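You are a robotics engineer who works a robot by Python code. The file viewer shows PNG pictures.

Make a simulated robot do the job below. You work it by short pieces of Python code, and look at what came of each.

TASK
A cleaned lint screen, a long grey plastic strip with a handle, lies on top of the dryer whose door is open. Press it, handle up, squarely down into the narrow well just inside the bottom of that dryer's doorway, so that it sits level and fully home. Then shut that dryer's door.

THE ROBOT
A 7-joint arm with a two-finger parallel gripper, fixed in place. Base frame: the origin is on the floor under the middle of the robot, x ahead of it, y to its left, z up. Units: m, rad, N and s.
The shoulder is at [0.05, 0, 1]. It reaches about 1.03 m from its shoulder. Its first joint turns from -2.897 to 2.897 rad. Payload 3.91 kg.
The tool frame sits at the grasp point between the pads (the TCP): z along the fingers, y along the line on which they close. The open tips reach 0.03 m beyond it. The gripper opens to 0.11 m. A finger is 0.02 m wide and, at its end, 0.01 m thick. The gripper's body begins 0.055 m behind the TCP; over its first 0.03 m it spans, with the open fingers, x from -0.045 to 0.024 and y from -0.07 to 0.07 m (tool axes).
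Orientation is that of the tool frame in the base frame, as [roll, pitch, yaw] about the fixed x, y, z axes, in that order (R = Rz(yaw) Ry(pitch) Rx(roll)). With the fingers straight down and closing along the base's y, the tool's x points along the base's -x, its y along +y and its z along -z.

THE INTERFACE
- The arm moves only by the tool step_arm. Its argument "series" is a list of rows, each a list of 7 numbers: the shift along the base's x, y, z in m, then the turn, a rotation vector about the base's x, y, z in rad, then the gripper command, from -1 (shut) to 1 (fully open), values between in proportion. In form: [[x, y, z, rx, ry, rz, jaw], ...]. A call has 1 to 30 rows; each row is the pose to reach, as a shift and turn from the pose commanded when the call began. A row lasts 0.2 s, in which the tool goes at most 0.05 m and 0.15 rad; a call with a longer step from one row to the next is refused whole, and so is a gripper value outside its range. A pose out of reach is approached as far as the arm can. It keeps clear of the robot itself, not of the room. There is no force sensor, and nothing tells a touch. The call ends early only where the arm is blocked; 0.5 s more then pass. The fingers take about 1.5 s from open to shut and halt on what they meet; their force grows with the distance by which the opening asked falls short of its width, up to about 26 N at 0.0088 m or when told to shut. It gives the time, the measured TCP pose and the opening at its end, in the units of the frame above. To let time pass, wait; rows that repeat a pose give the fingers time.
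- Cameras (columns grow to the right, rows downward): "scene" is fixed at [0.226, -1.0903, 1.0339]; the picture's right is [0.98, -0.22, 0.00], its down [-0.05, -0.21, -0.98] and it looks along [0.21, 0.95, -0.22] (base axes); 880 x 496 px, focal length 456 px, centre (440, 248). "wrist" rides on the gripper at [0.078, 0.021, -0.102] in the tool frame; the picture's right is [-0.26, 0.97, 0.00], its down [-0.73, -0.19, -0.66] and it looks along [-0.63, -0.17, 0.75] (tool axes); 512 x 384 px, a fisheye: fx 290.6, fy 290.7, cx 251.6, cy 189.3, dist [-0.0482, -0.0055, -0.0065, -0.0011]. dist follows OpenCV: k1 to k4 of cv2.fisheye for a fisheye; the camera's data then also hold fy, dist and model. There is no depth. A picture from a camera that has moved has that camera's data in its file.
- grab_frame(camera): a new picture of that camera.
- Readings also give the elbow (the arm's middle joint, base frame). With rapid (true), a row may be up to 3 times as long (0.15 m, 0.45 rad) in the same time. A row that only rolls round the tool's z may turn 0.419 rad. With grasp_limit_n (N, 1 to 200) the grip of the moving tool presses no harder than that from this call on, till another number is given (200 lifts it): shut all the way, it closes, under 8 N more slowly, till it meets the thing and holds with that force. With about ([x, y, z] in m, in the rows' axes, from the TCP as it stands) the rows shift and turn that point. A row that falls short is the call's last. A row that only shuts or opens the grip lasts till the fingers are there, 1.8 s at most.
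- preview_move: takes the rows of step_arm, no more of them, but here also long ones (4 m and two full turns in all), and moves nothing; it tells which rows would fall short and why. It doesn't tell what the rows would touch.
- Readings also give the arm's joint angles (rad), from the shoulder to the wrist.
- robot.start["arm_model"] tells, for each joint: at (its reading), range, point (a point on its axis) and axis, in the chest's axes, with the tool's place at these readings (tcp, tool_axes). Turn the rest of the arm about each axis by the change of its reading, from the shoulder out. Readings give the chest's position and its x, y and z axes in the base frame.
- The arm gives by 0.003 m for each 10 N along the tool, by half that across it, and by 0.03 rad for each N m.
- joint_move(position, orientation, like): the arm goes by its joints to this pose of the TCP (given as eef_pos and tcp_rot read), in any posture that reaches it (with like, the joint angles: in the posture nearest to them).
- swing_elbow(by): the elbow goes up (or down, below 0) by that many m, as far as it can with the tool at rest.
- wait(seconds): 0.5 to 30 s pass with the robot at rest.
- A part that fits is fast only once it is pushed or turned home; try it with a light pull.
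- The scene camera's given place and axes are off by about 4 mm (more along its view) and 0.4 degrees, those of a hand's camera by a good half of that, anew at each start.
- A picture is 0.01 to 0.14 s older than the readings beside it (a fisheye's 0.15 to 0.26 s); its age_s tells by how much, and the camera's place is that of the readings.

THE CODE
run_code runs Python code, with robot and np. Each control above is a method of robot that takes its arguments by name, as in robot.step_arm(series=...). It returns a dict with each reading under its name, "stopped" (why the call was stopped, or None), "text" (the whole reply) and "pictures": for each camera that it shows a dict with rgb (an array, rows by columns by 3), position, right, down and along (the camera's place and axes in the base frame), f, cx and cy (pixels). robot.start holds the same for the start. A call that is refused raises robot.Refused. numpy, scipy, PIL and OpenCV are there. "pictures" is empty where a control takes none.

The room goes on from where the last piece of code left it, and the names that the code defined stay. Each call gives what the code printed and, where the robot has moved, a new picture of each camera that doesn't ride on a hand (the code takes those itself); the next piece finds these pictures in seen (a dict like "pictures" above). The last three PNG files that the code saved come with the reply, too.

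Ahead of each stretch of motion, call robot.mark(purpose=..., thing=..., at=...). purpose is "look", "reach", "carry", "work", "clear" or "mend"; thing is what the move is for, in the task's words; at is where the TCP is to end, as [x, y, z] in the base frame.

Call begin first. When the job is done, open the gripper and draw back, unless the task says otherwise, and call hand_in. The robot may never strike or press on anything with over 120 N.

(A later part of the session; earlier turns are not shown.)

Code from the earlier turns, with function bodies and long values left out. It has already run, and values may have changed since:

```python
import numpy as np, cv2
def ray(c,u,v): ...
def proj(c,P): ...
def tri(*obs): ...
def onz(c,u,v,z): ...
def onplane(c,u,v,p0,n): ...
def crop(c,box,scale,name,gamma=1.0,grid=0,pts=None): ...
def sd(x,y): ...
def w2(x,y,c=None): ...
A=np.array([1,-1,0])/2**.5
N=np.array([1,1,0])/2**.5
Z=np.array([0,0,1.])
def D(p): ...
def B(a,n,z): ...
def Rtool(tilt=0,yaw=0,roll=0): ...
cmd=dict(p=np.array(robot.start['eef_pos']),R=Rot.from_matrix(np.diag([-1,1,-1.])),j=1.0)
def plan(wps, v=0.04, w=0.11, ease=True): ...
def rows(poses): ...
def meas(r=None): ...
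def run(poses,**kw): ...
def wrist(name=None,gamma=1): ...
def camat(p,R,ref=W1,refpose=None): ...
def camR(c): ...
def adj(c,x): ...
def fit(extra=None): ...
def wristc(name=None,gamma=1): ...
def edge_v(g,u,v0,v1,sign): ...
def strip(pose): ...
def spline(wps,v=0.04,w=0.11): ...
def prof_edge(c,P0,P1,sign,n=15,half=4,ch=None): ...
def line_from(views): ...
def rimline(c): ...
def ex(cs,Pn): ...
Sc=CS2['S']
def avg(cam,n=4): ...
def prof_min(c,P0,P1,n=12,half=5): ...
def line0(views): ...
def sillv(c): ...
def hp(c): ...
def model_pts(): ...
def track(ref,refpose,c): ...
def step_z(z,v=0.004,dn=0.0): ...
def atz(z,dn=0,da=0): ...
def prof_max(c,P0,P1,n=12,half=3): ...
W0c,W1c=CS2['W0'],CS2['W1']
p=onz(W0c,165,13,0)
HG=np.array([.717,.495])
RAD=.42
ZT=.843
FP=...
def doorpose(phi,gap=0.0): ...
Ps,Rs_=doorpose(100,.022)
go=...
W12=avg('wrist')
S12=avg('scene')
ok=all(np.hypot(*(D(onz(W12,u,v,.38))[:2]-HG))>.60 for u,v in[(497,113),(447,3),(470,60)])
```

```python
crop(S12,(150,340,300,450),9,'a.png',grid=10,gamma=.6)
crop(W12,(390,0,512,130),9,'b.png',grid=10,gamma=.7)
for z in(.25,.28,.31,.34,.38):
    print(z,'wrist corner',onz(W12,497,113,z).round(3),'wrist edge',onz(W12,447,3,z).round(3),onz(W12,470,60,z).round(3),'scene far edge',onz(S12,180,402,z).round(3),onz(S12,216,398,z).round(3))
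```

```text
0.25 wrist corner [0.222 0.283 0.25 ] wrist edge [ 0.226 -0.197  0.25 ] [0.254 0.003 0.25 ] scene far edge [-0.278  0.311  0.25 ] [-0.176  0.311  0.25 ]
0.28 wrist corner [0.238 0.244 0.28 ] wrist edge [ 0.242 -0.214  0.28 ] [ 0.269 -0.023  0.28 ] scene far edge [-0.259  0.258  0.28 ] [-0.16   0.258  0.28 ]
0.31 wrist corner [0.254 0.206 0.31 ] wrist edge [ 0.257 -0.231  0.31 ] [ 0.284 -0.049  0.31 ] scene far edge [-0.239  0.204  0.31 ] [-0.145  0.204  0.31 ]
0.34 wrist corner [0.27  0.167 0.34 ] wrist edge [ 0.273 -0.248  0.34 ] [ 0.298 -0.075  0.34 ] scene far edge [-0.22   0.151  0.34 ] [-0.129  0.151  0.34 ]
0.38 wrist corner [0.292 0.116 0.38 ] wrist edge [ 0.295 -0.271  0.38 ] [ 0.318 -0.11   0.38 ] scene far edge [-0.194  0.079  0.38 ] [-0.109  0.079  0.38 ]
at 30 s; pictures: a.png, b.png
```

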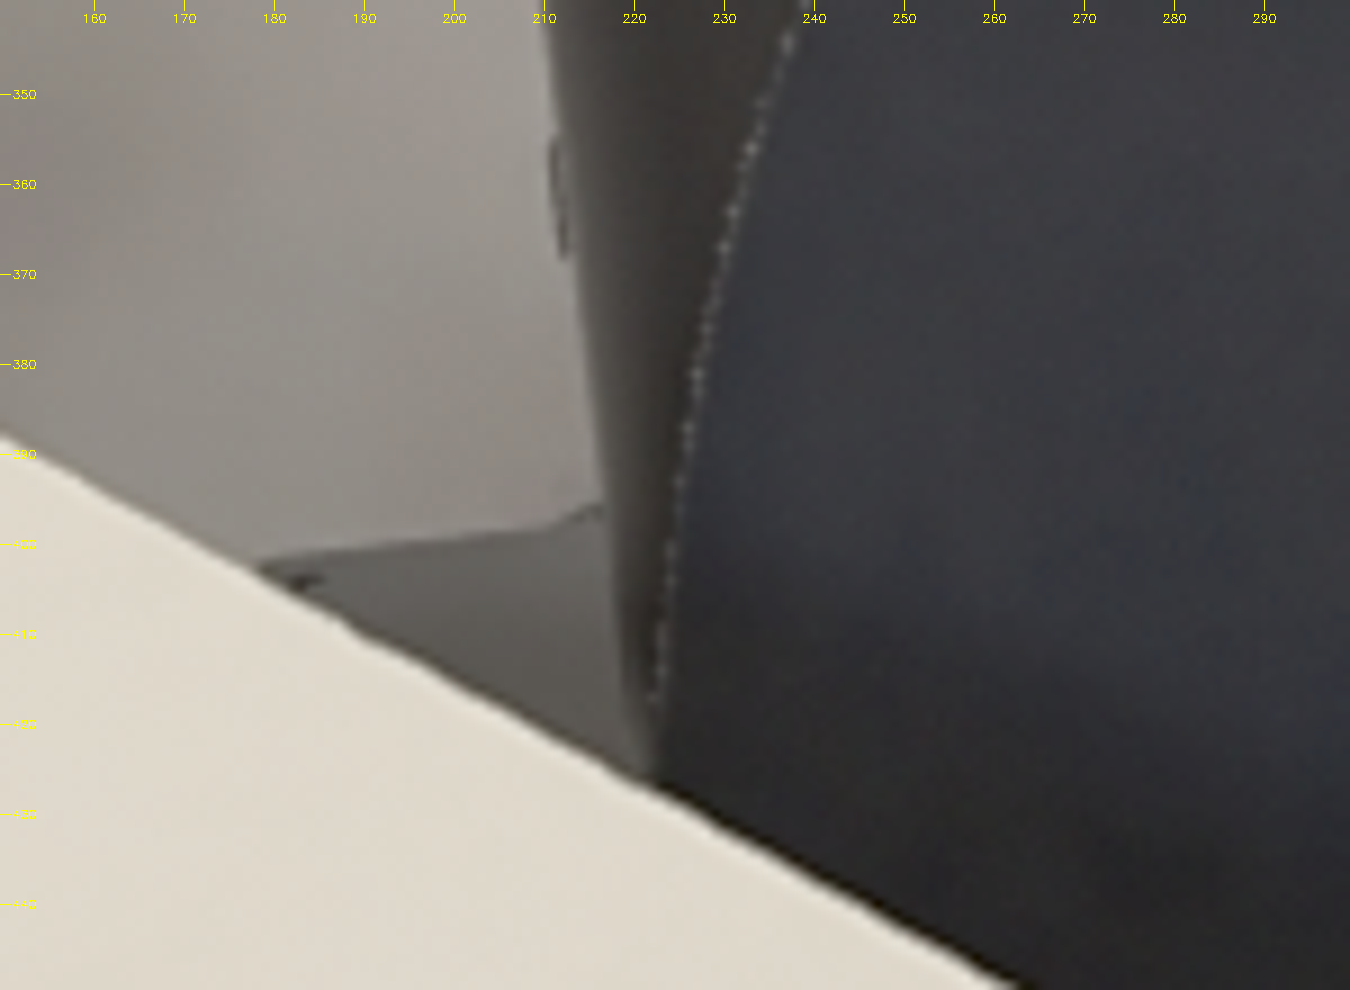

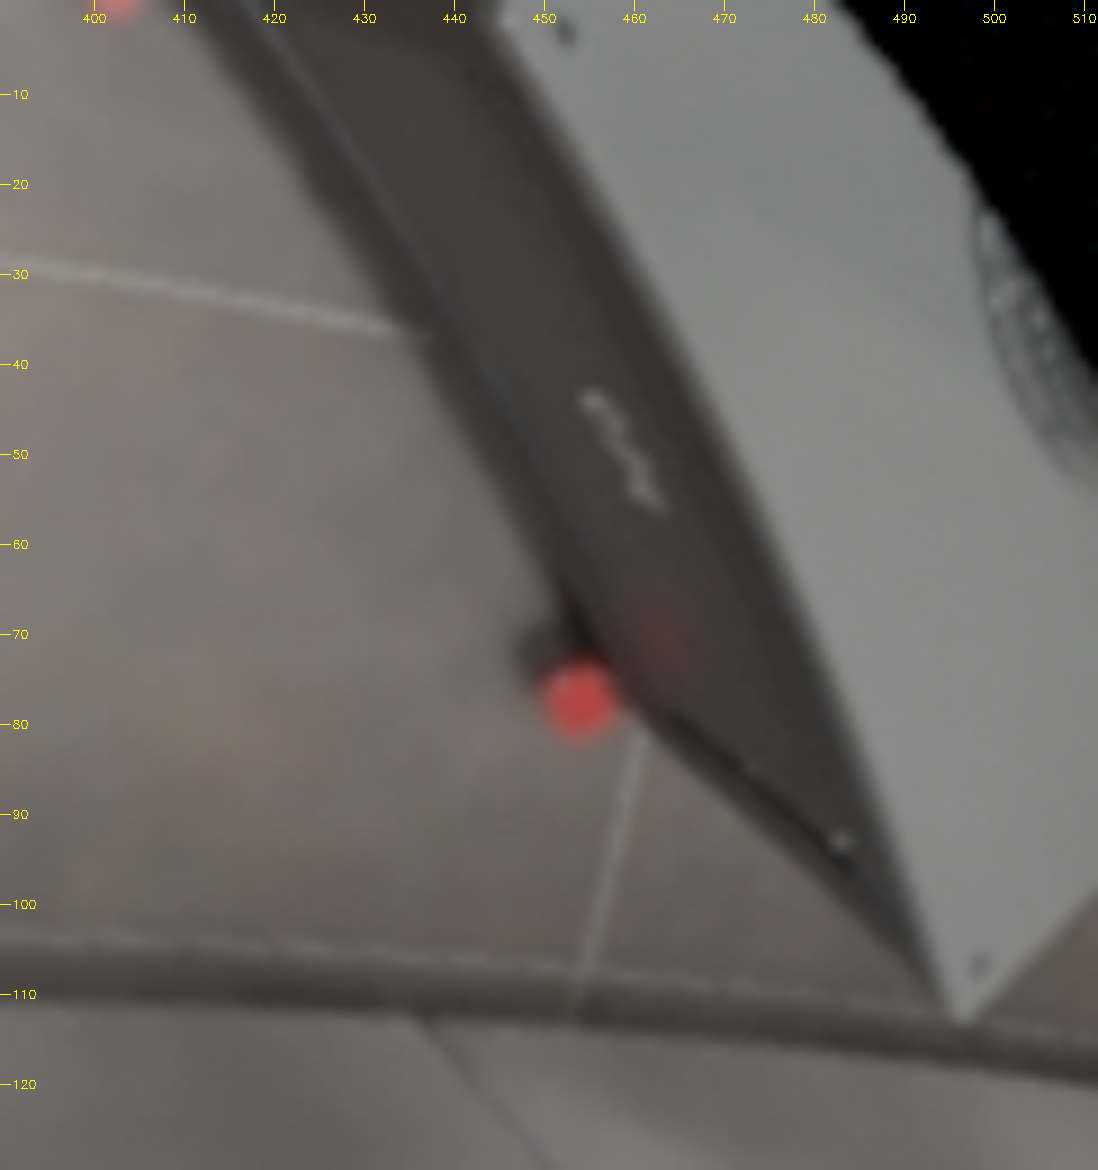

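```python
robot.mark(purpose='work',thing='shut dryer door',at=[float(x) for x in doorpose(0)[0]])
ps=plan([(*doorpose(100,.004),-1)],v=.012,ease=False)
phis=[99,97,94]+list(np.arange(90,13,-4.0))+[10.5,7.8,5.8,4.5]
ps+=[(*doorpose(ph),-1) for ph in phis]
print(len(ps))
r=run(ps)
POSE13=meas()
W13=avg('wrist');S13=avg('scene')
crop(W13,(0,0,512,384),3,'a.png',grid=20,gamma=.8)
```

```text
29
t 36.2 stopped None D [0.2992 0.4314 0.818 ] err [-0.0003 -0.0007 -0.0007] rot err [-0.0004 -0.0044  0.0007] w 0.0001 q [0.853, 0.771, 0.986, 2.381, 0.515, -0.19, -1.492] elbow [0.3451 0.0464 1.2839]
at 36 s; pictures: scene, a.png
```

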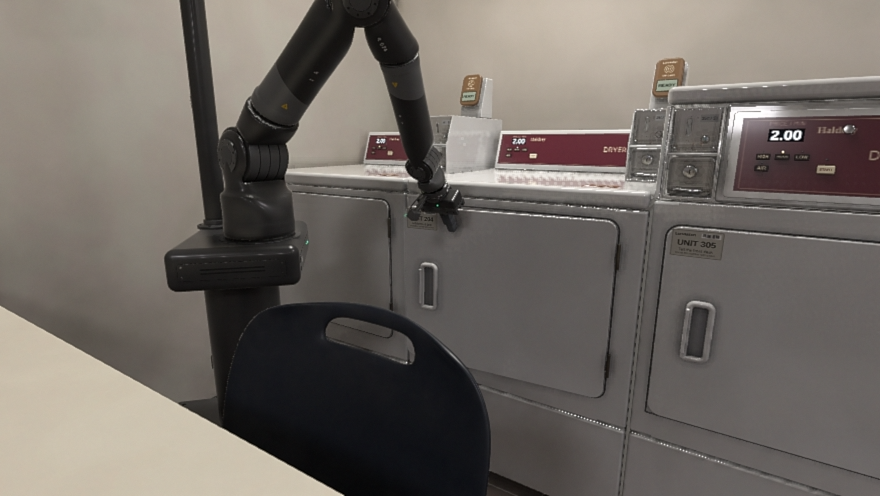

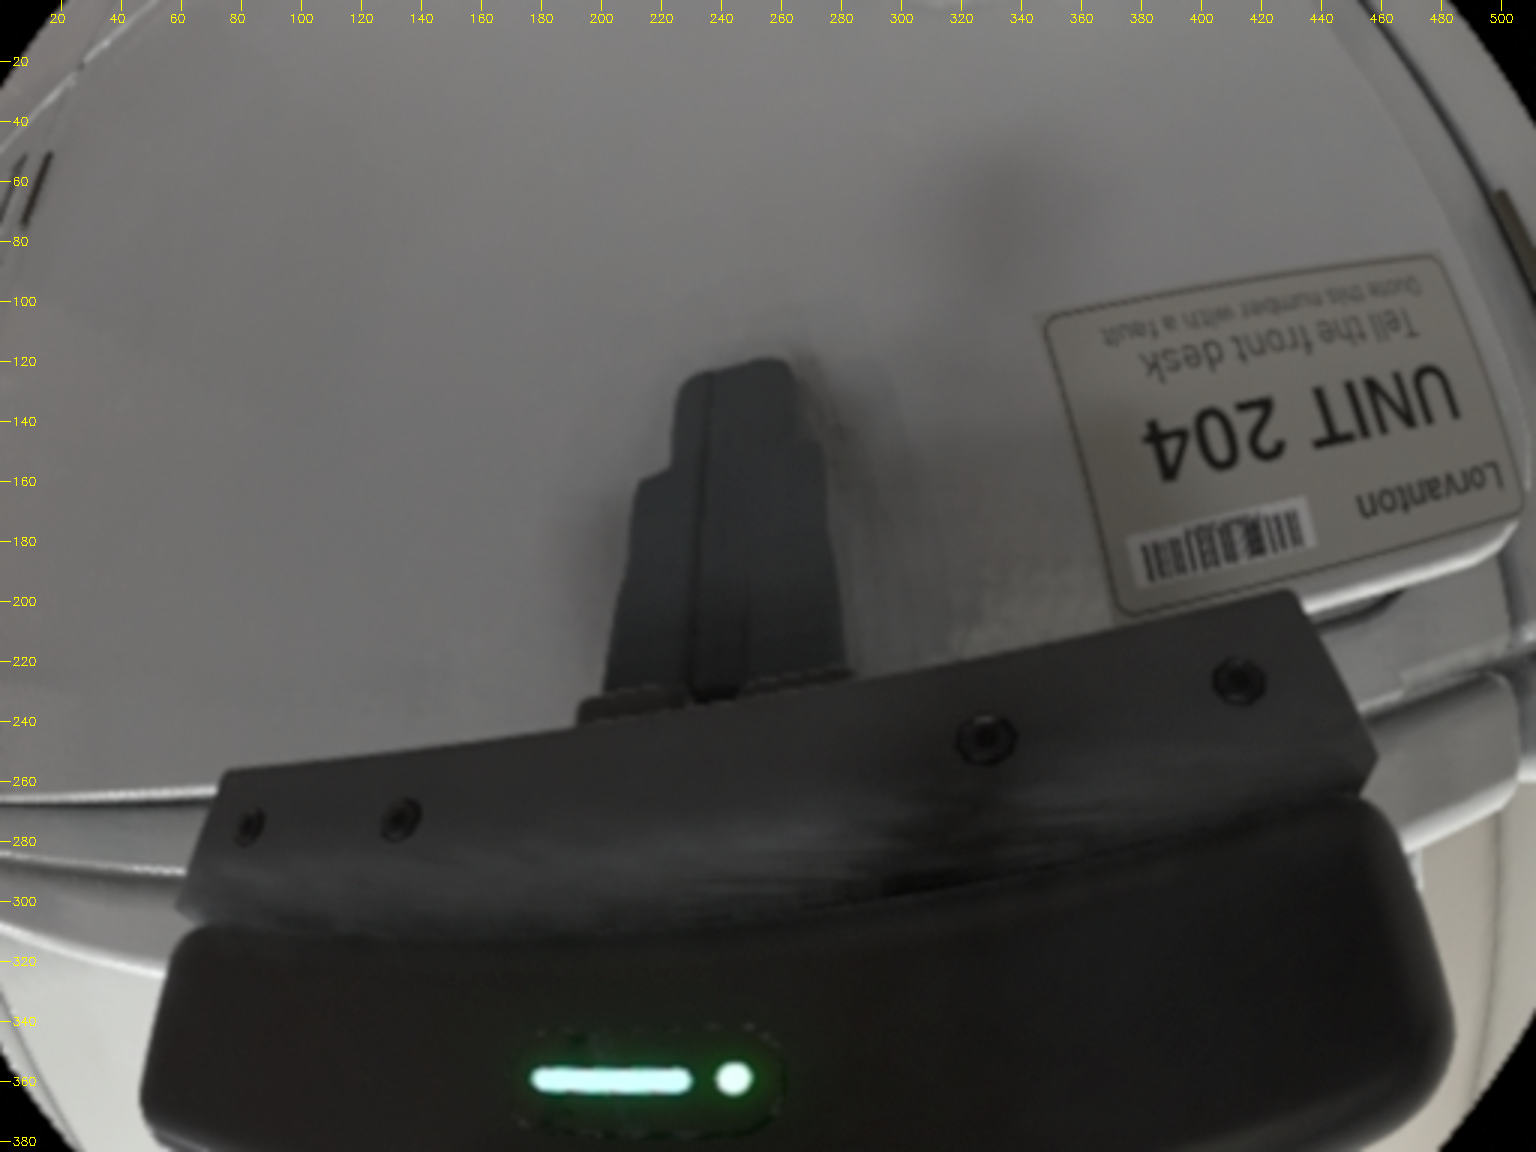

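```python
ps=[(*doorpose(3.3),-1),(*doorpose(2),-1),(*doorpose(.8),-1),(*doorpose(0,-.001),-1),(*doorpose(0,-.005),-1),(*doorpose(0,-.007),-1)]
r=run(ps)
POSE14=meas()
print('finger front n',max((POSE14[0]+POSE14[1].apply(FP))@N))
W14=avg('wrist');S14=avg('scene')
crop(W14,(0,0,512,384),3,'a.png',grid=20,gamma=.8)
crop(S14,(380,170,660,420),5,'b.png',grid=10,gamma=.7)
```

```text
t 37.9 stopped None D [0.2968 0.4721 0.8178] err [-0.0002  0.0001 -0.0002] rot err [-0.0041  0.002   0.0029] w 0.0001 q [0.766, 0.813, 0.976, 2.313, 0.527, -0.22, -1.464] elbow [0.3547 0.0725 1.2703]
finger front n 0.4990404245087108
at 38 s; pictures: scene, a.png, b.png
```

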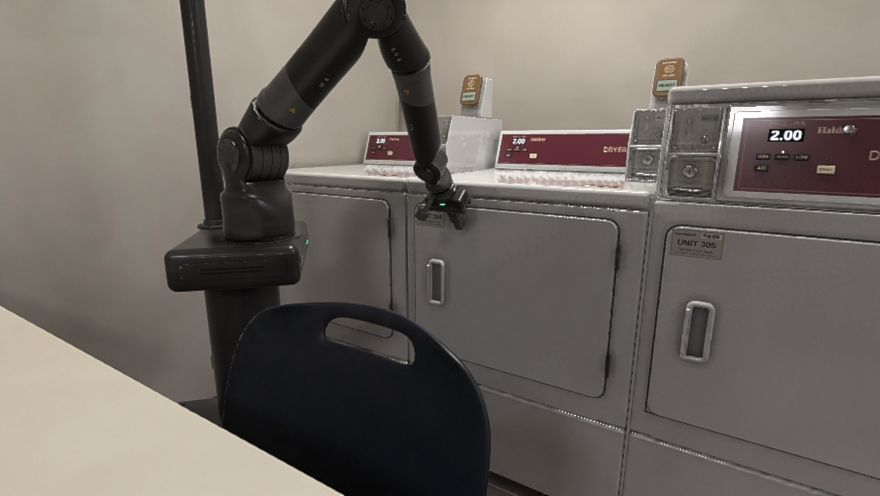

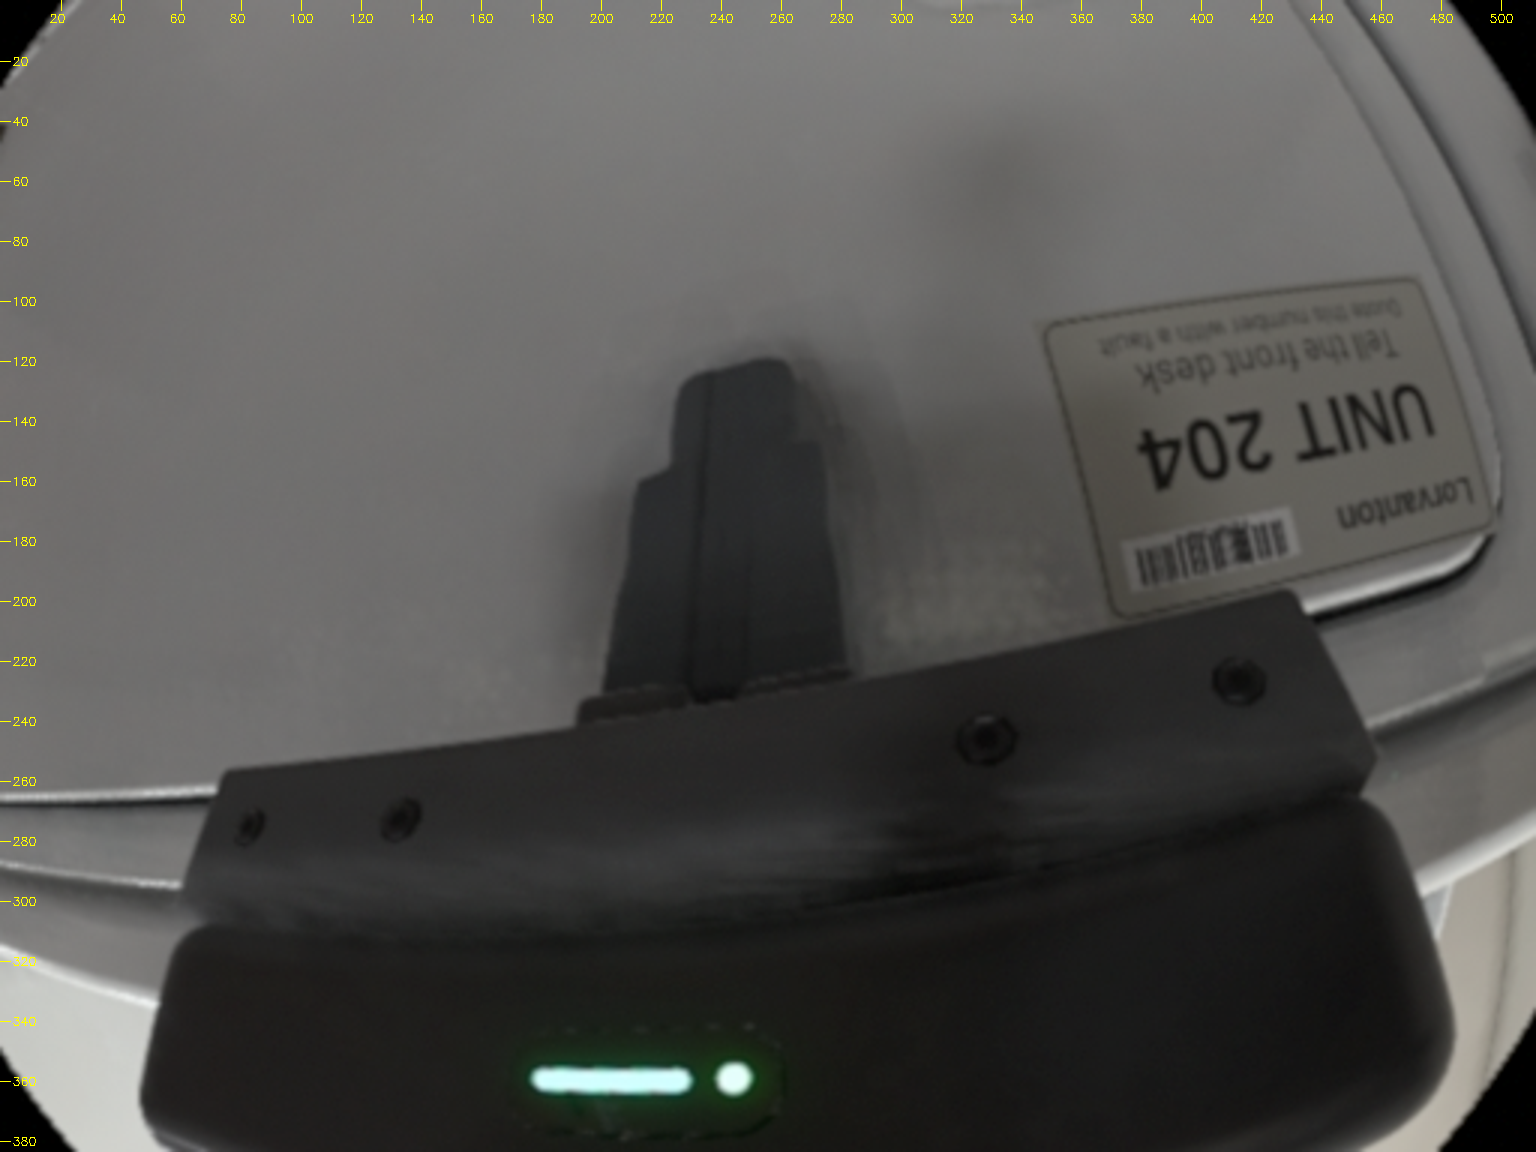

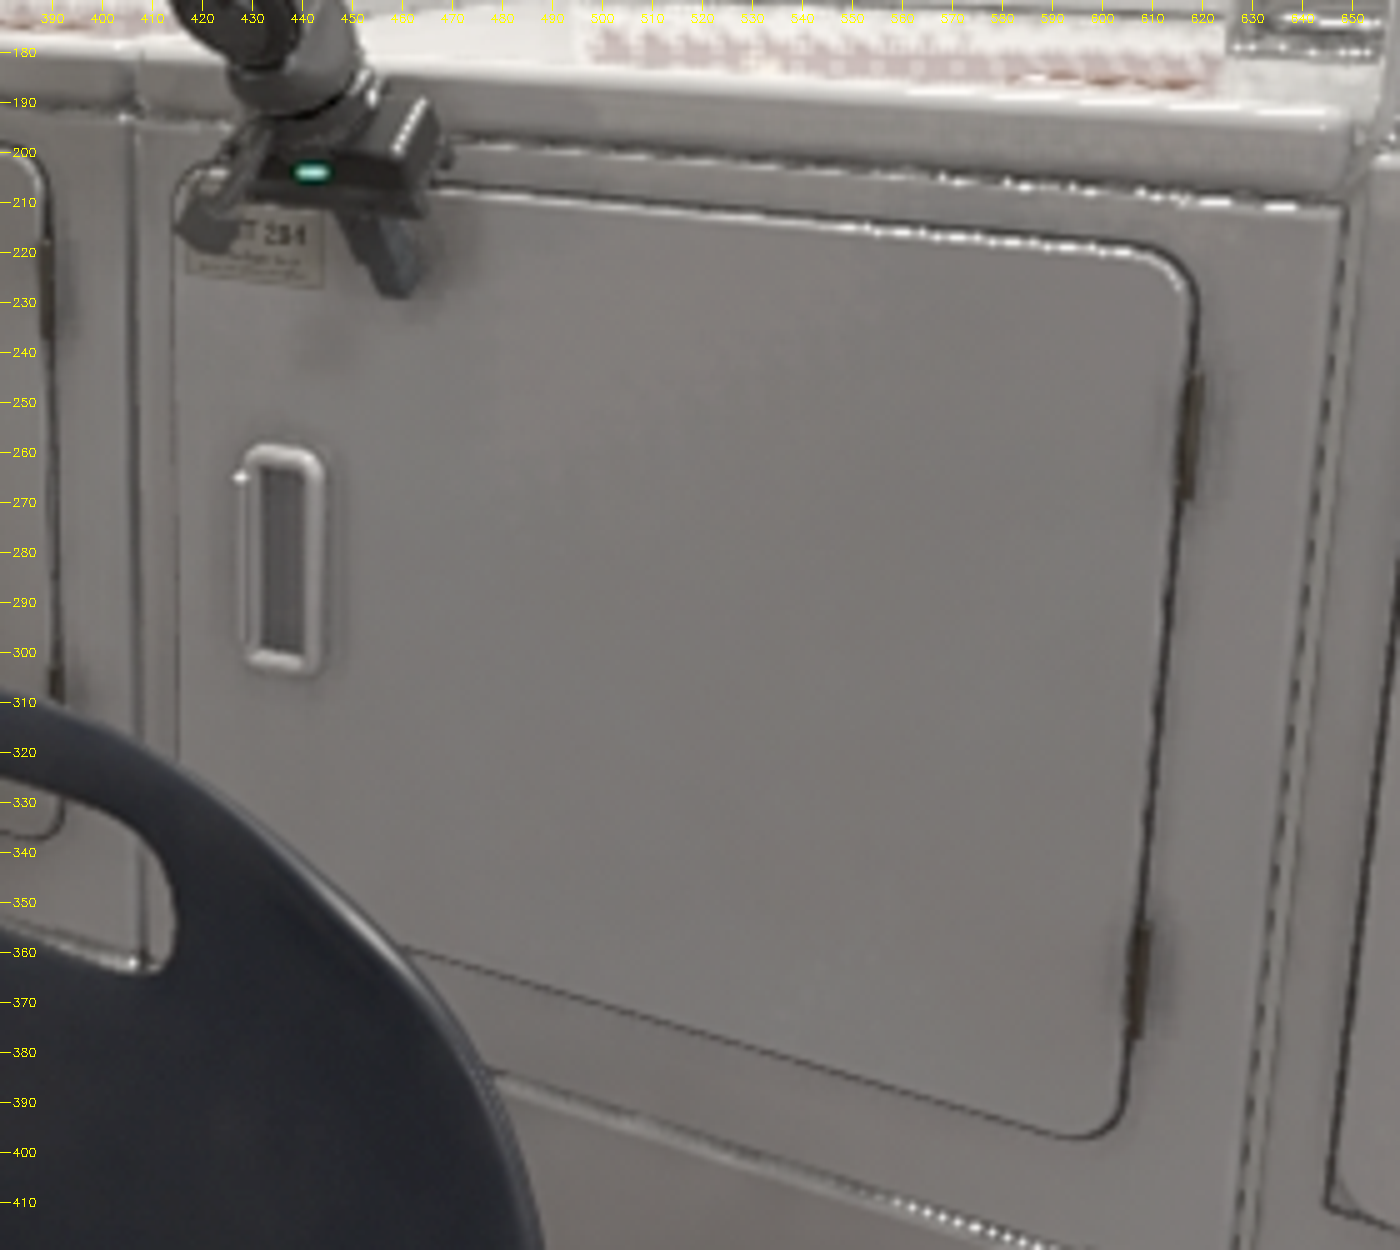

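```python
r=run([(*doorpose(0,-.010),-1),(*doorpose(0,-.012),-1),(*doorpose(0,-.0125),-1)])
POSE15=meas()
print('finger front n',max((POSE15[0]+POSE15[1].apply(FP))@N))
W15=avg('wrist');S15=avg('scene')
def shift(a,b,box):
    x0,y0,x1,y1=box;f=lambda c:c['rgb'][y0:y1,x0:x1].astype(np.float32).mean(2)
    M=np.eye(2,3,dtype=np.float32);cc,M=cv2.findTransformECC(f(a),f(b),M,cv2.MOTION_TRANSLATION,(3,200,1e-6),None,1);return M[:,2]
print('door handle shift px',shift(S14,S15,(422,254,450,308)))
crop(W15,(0,0,512,384),3,'a.png',grid=20,gamma=.8)
```

```text
t 38.9 stopped None D [0.2984 0.4735 0.817 ] err [ 0.0014 -0.0041 -0.001 ] rot err [-0.0041  0.002   0.0009] w 0.0001 q [0.757, 0.813, 0.972, 2.309, 0.529, -0.222, -1.461] elbow [0.3563 0.0771 1.2729]
finger front n 0.5003630934872226
door handle shift px [ 0.0251 -0.0053]
at 39 s; pictures: scene, a.png
```

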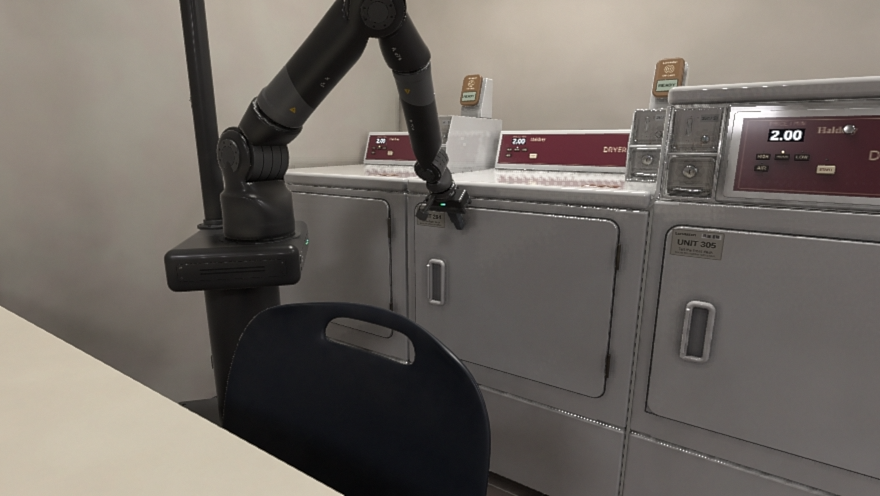

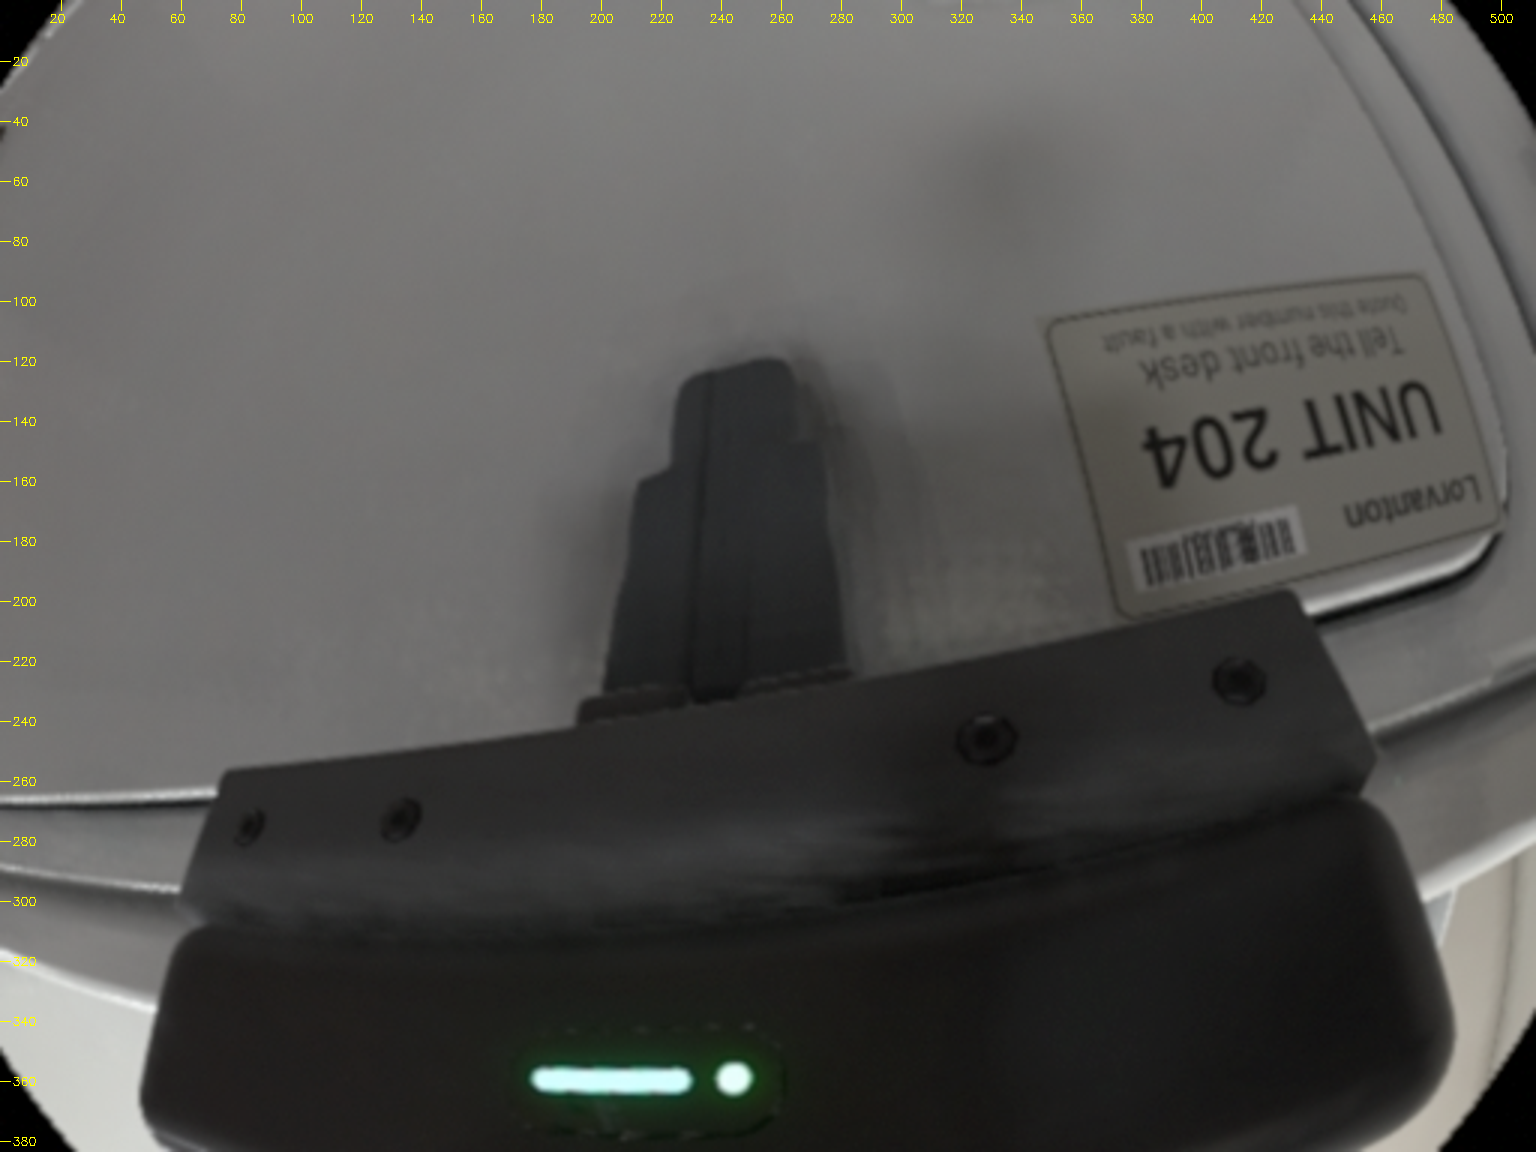

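```python
Pe=B(.36,.36,.89)
robot.mark(purpose='clear',thing='dryer door',at=[float(x) for x in Pe])
ps=spline([(cmd['p']-N*.035+Z*.005+A*.004,Rtool(38),-.7),(Pe,Rtool(25),1)],v=.022)
ps+=[(Pe,Rtool(25),1)]
print(robot.preview_move(series=rows(ps))['text'])
r=run(ps)
W16=avg('wrist');S16=avg('scene')
print('door handle shift px',shift(S15,S16,(422,254,450,308)))
crop(W16,(0,0,512,384),3,'a.png',grid=20,gamma=.8)
crop(S16,(380,150,660,420),5,'b.png',grid=10,gamma=.7)
```

```text
every row is in reach
t 41.0 stopped None D [0.3609 0.3591 0.889 ] err [ 0.0009 -0.0009 -0.001 ] rot err [-0.0013 -0.0033  0.0017] w 0.1101 q [0.707, 0.335, 0.616, 2.293, 0.476, 0.337, -1.365] elbow [0.2029 0.0718 1.3889]
door handle shift px [ 0.0222 -0.0268]
at 41 s; pictures: scene, a.png, b.png
```

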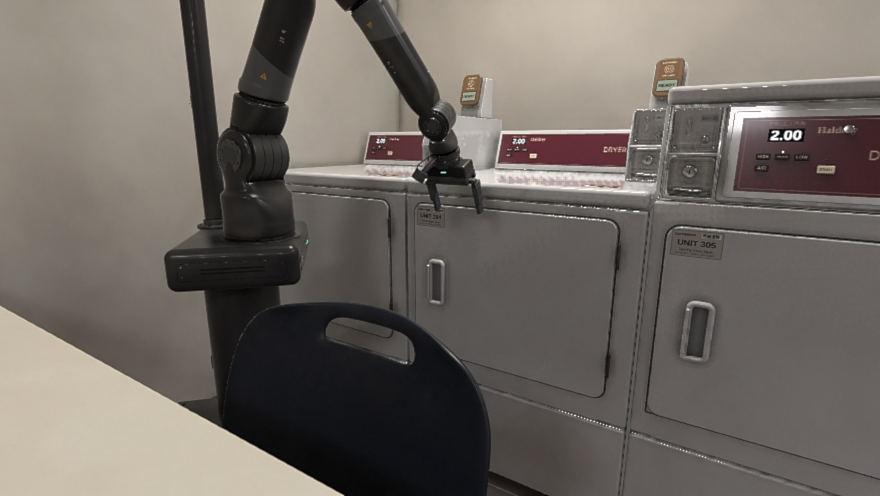

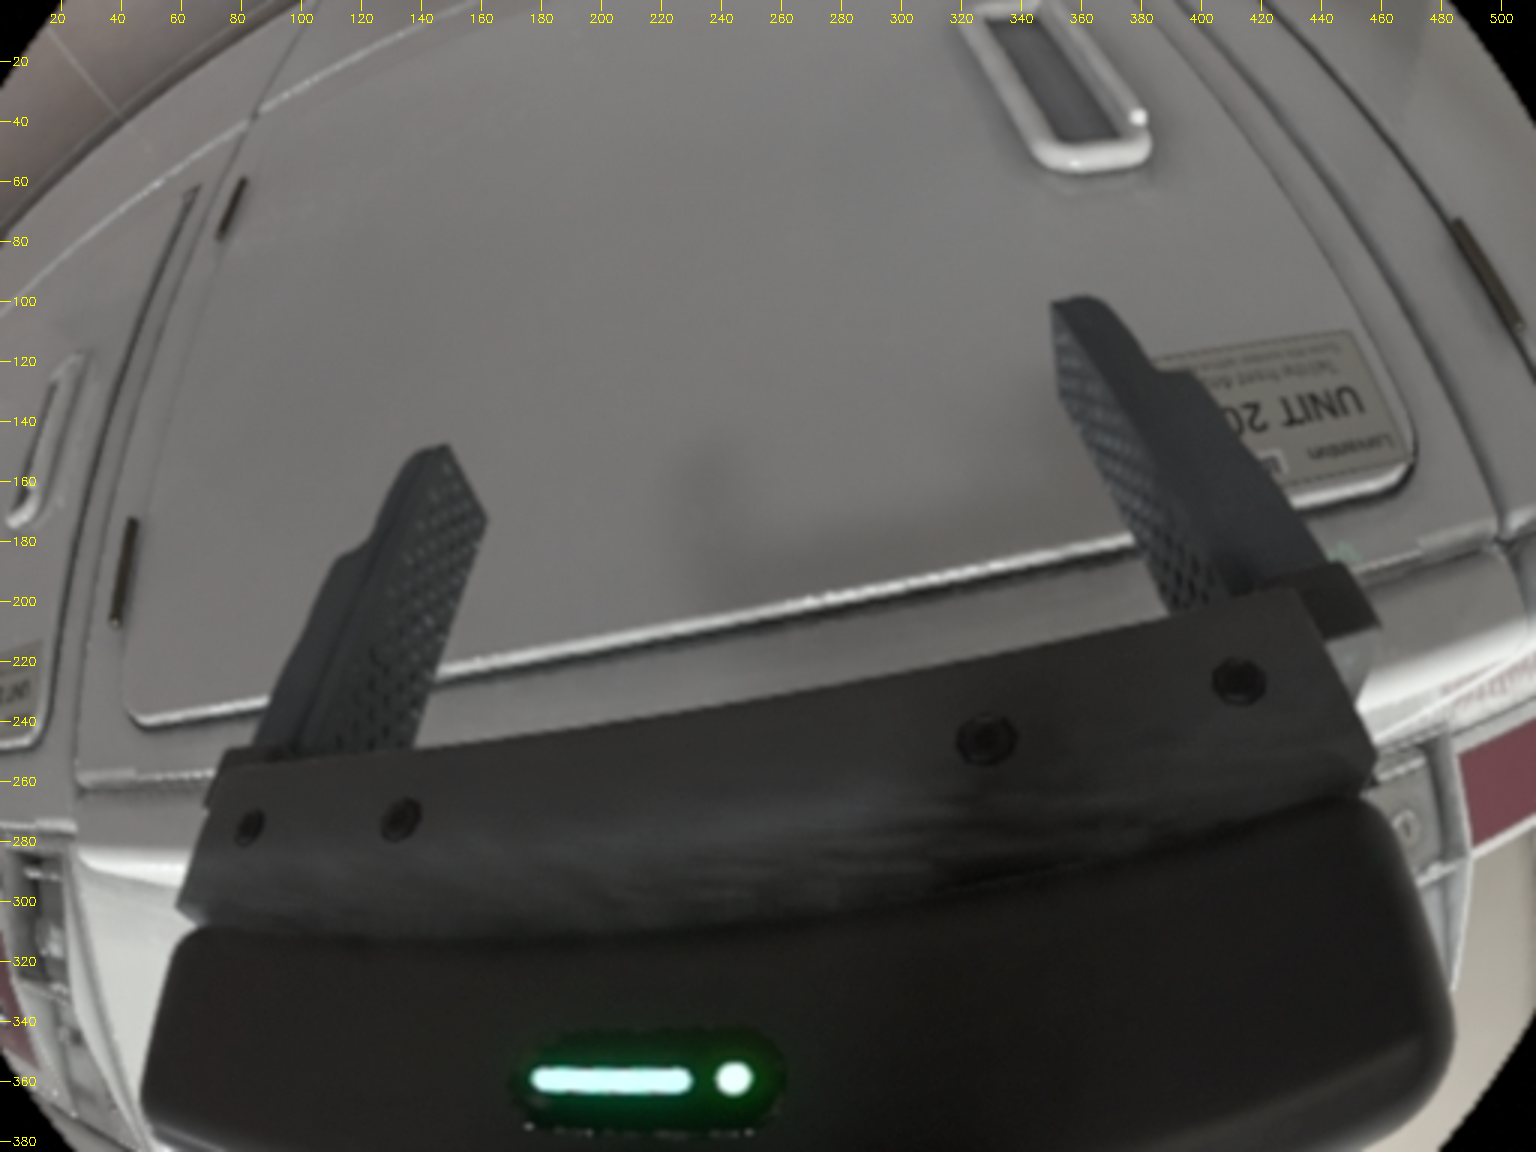

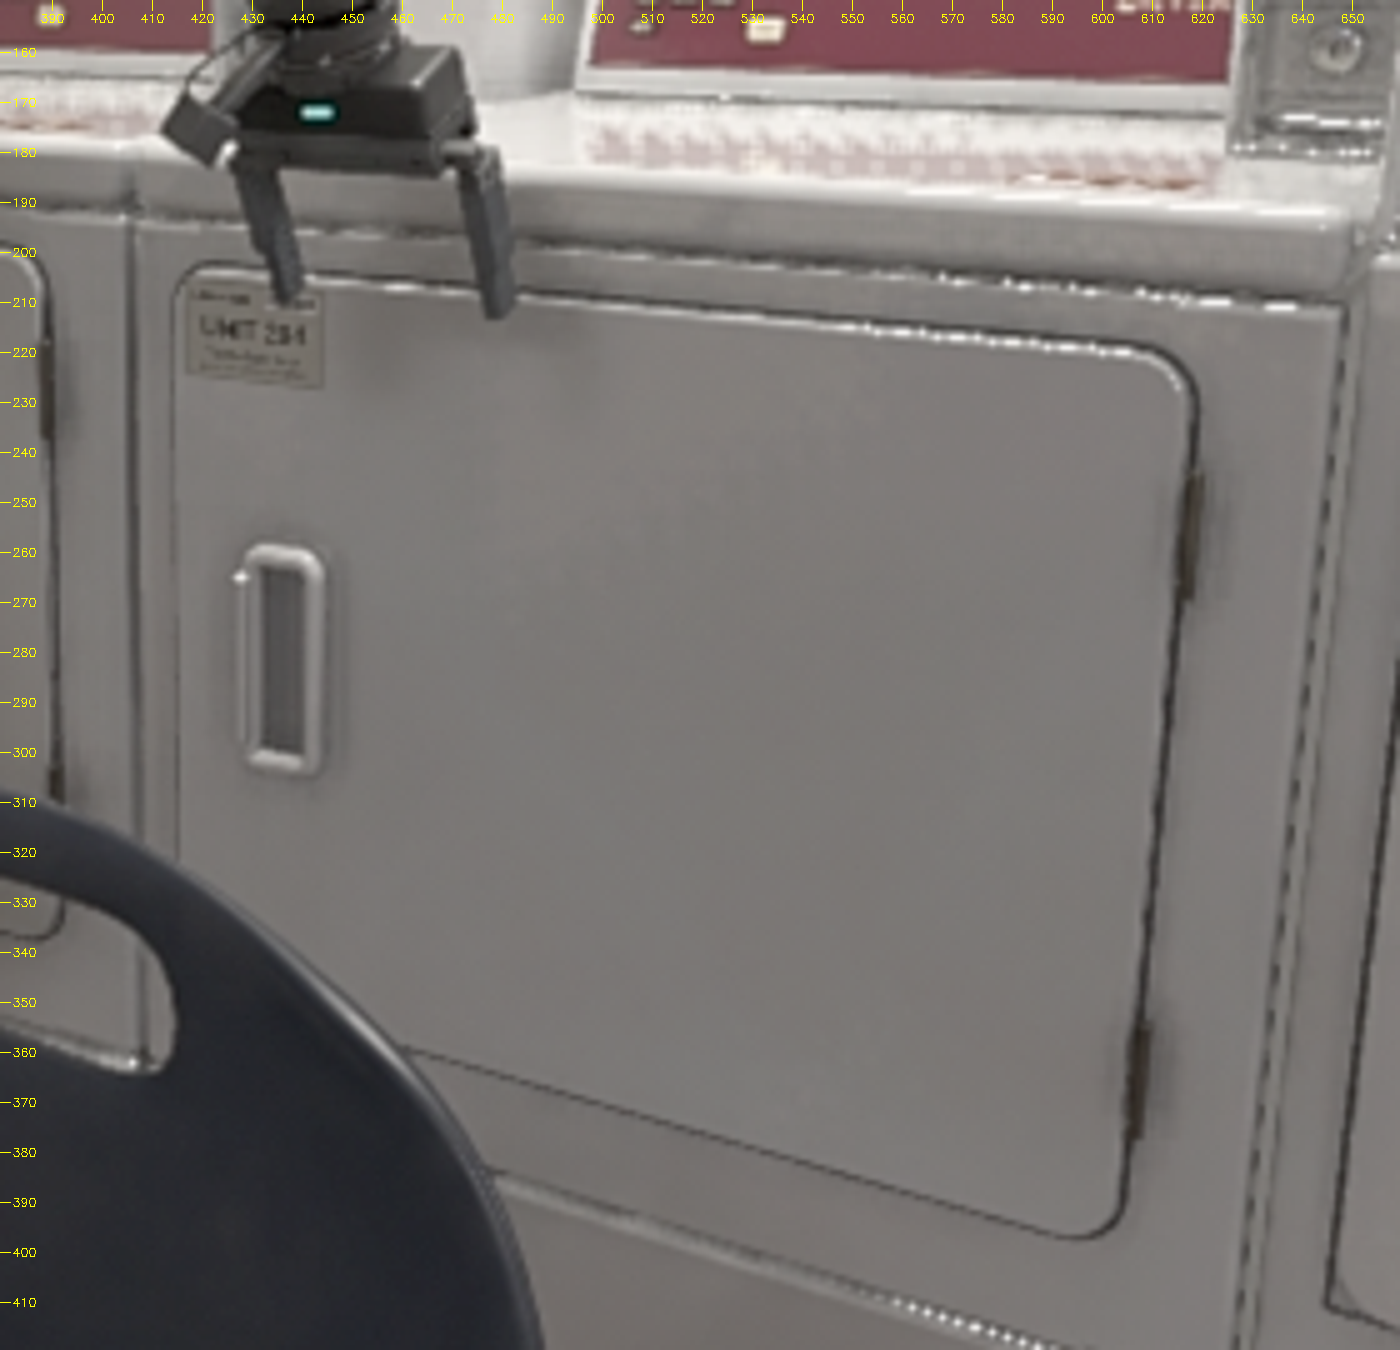

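Request:
hand_in()

```text
Handed in.
```

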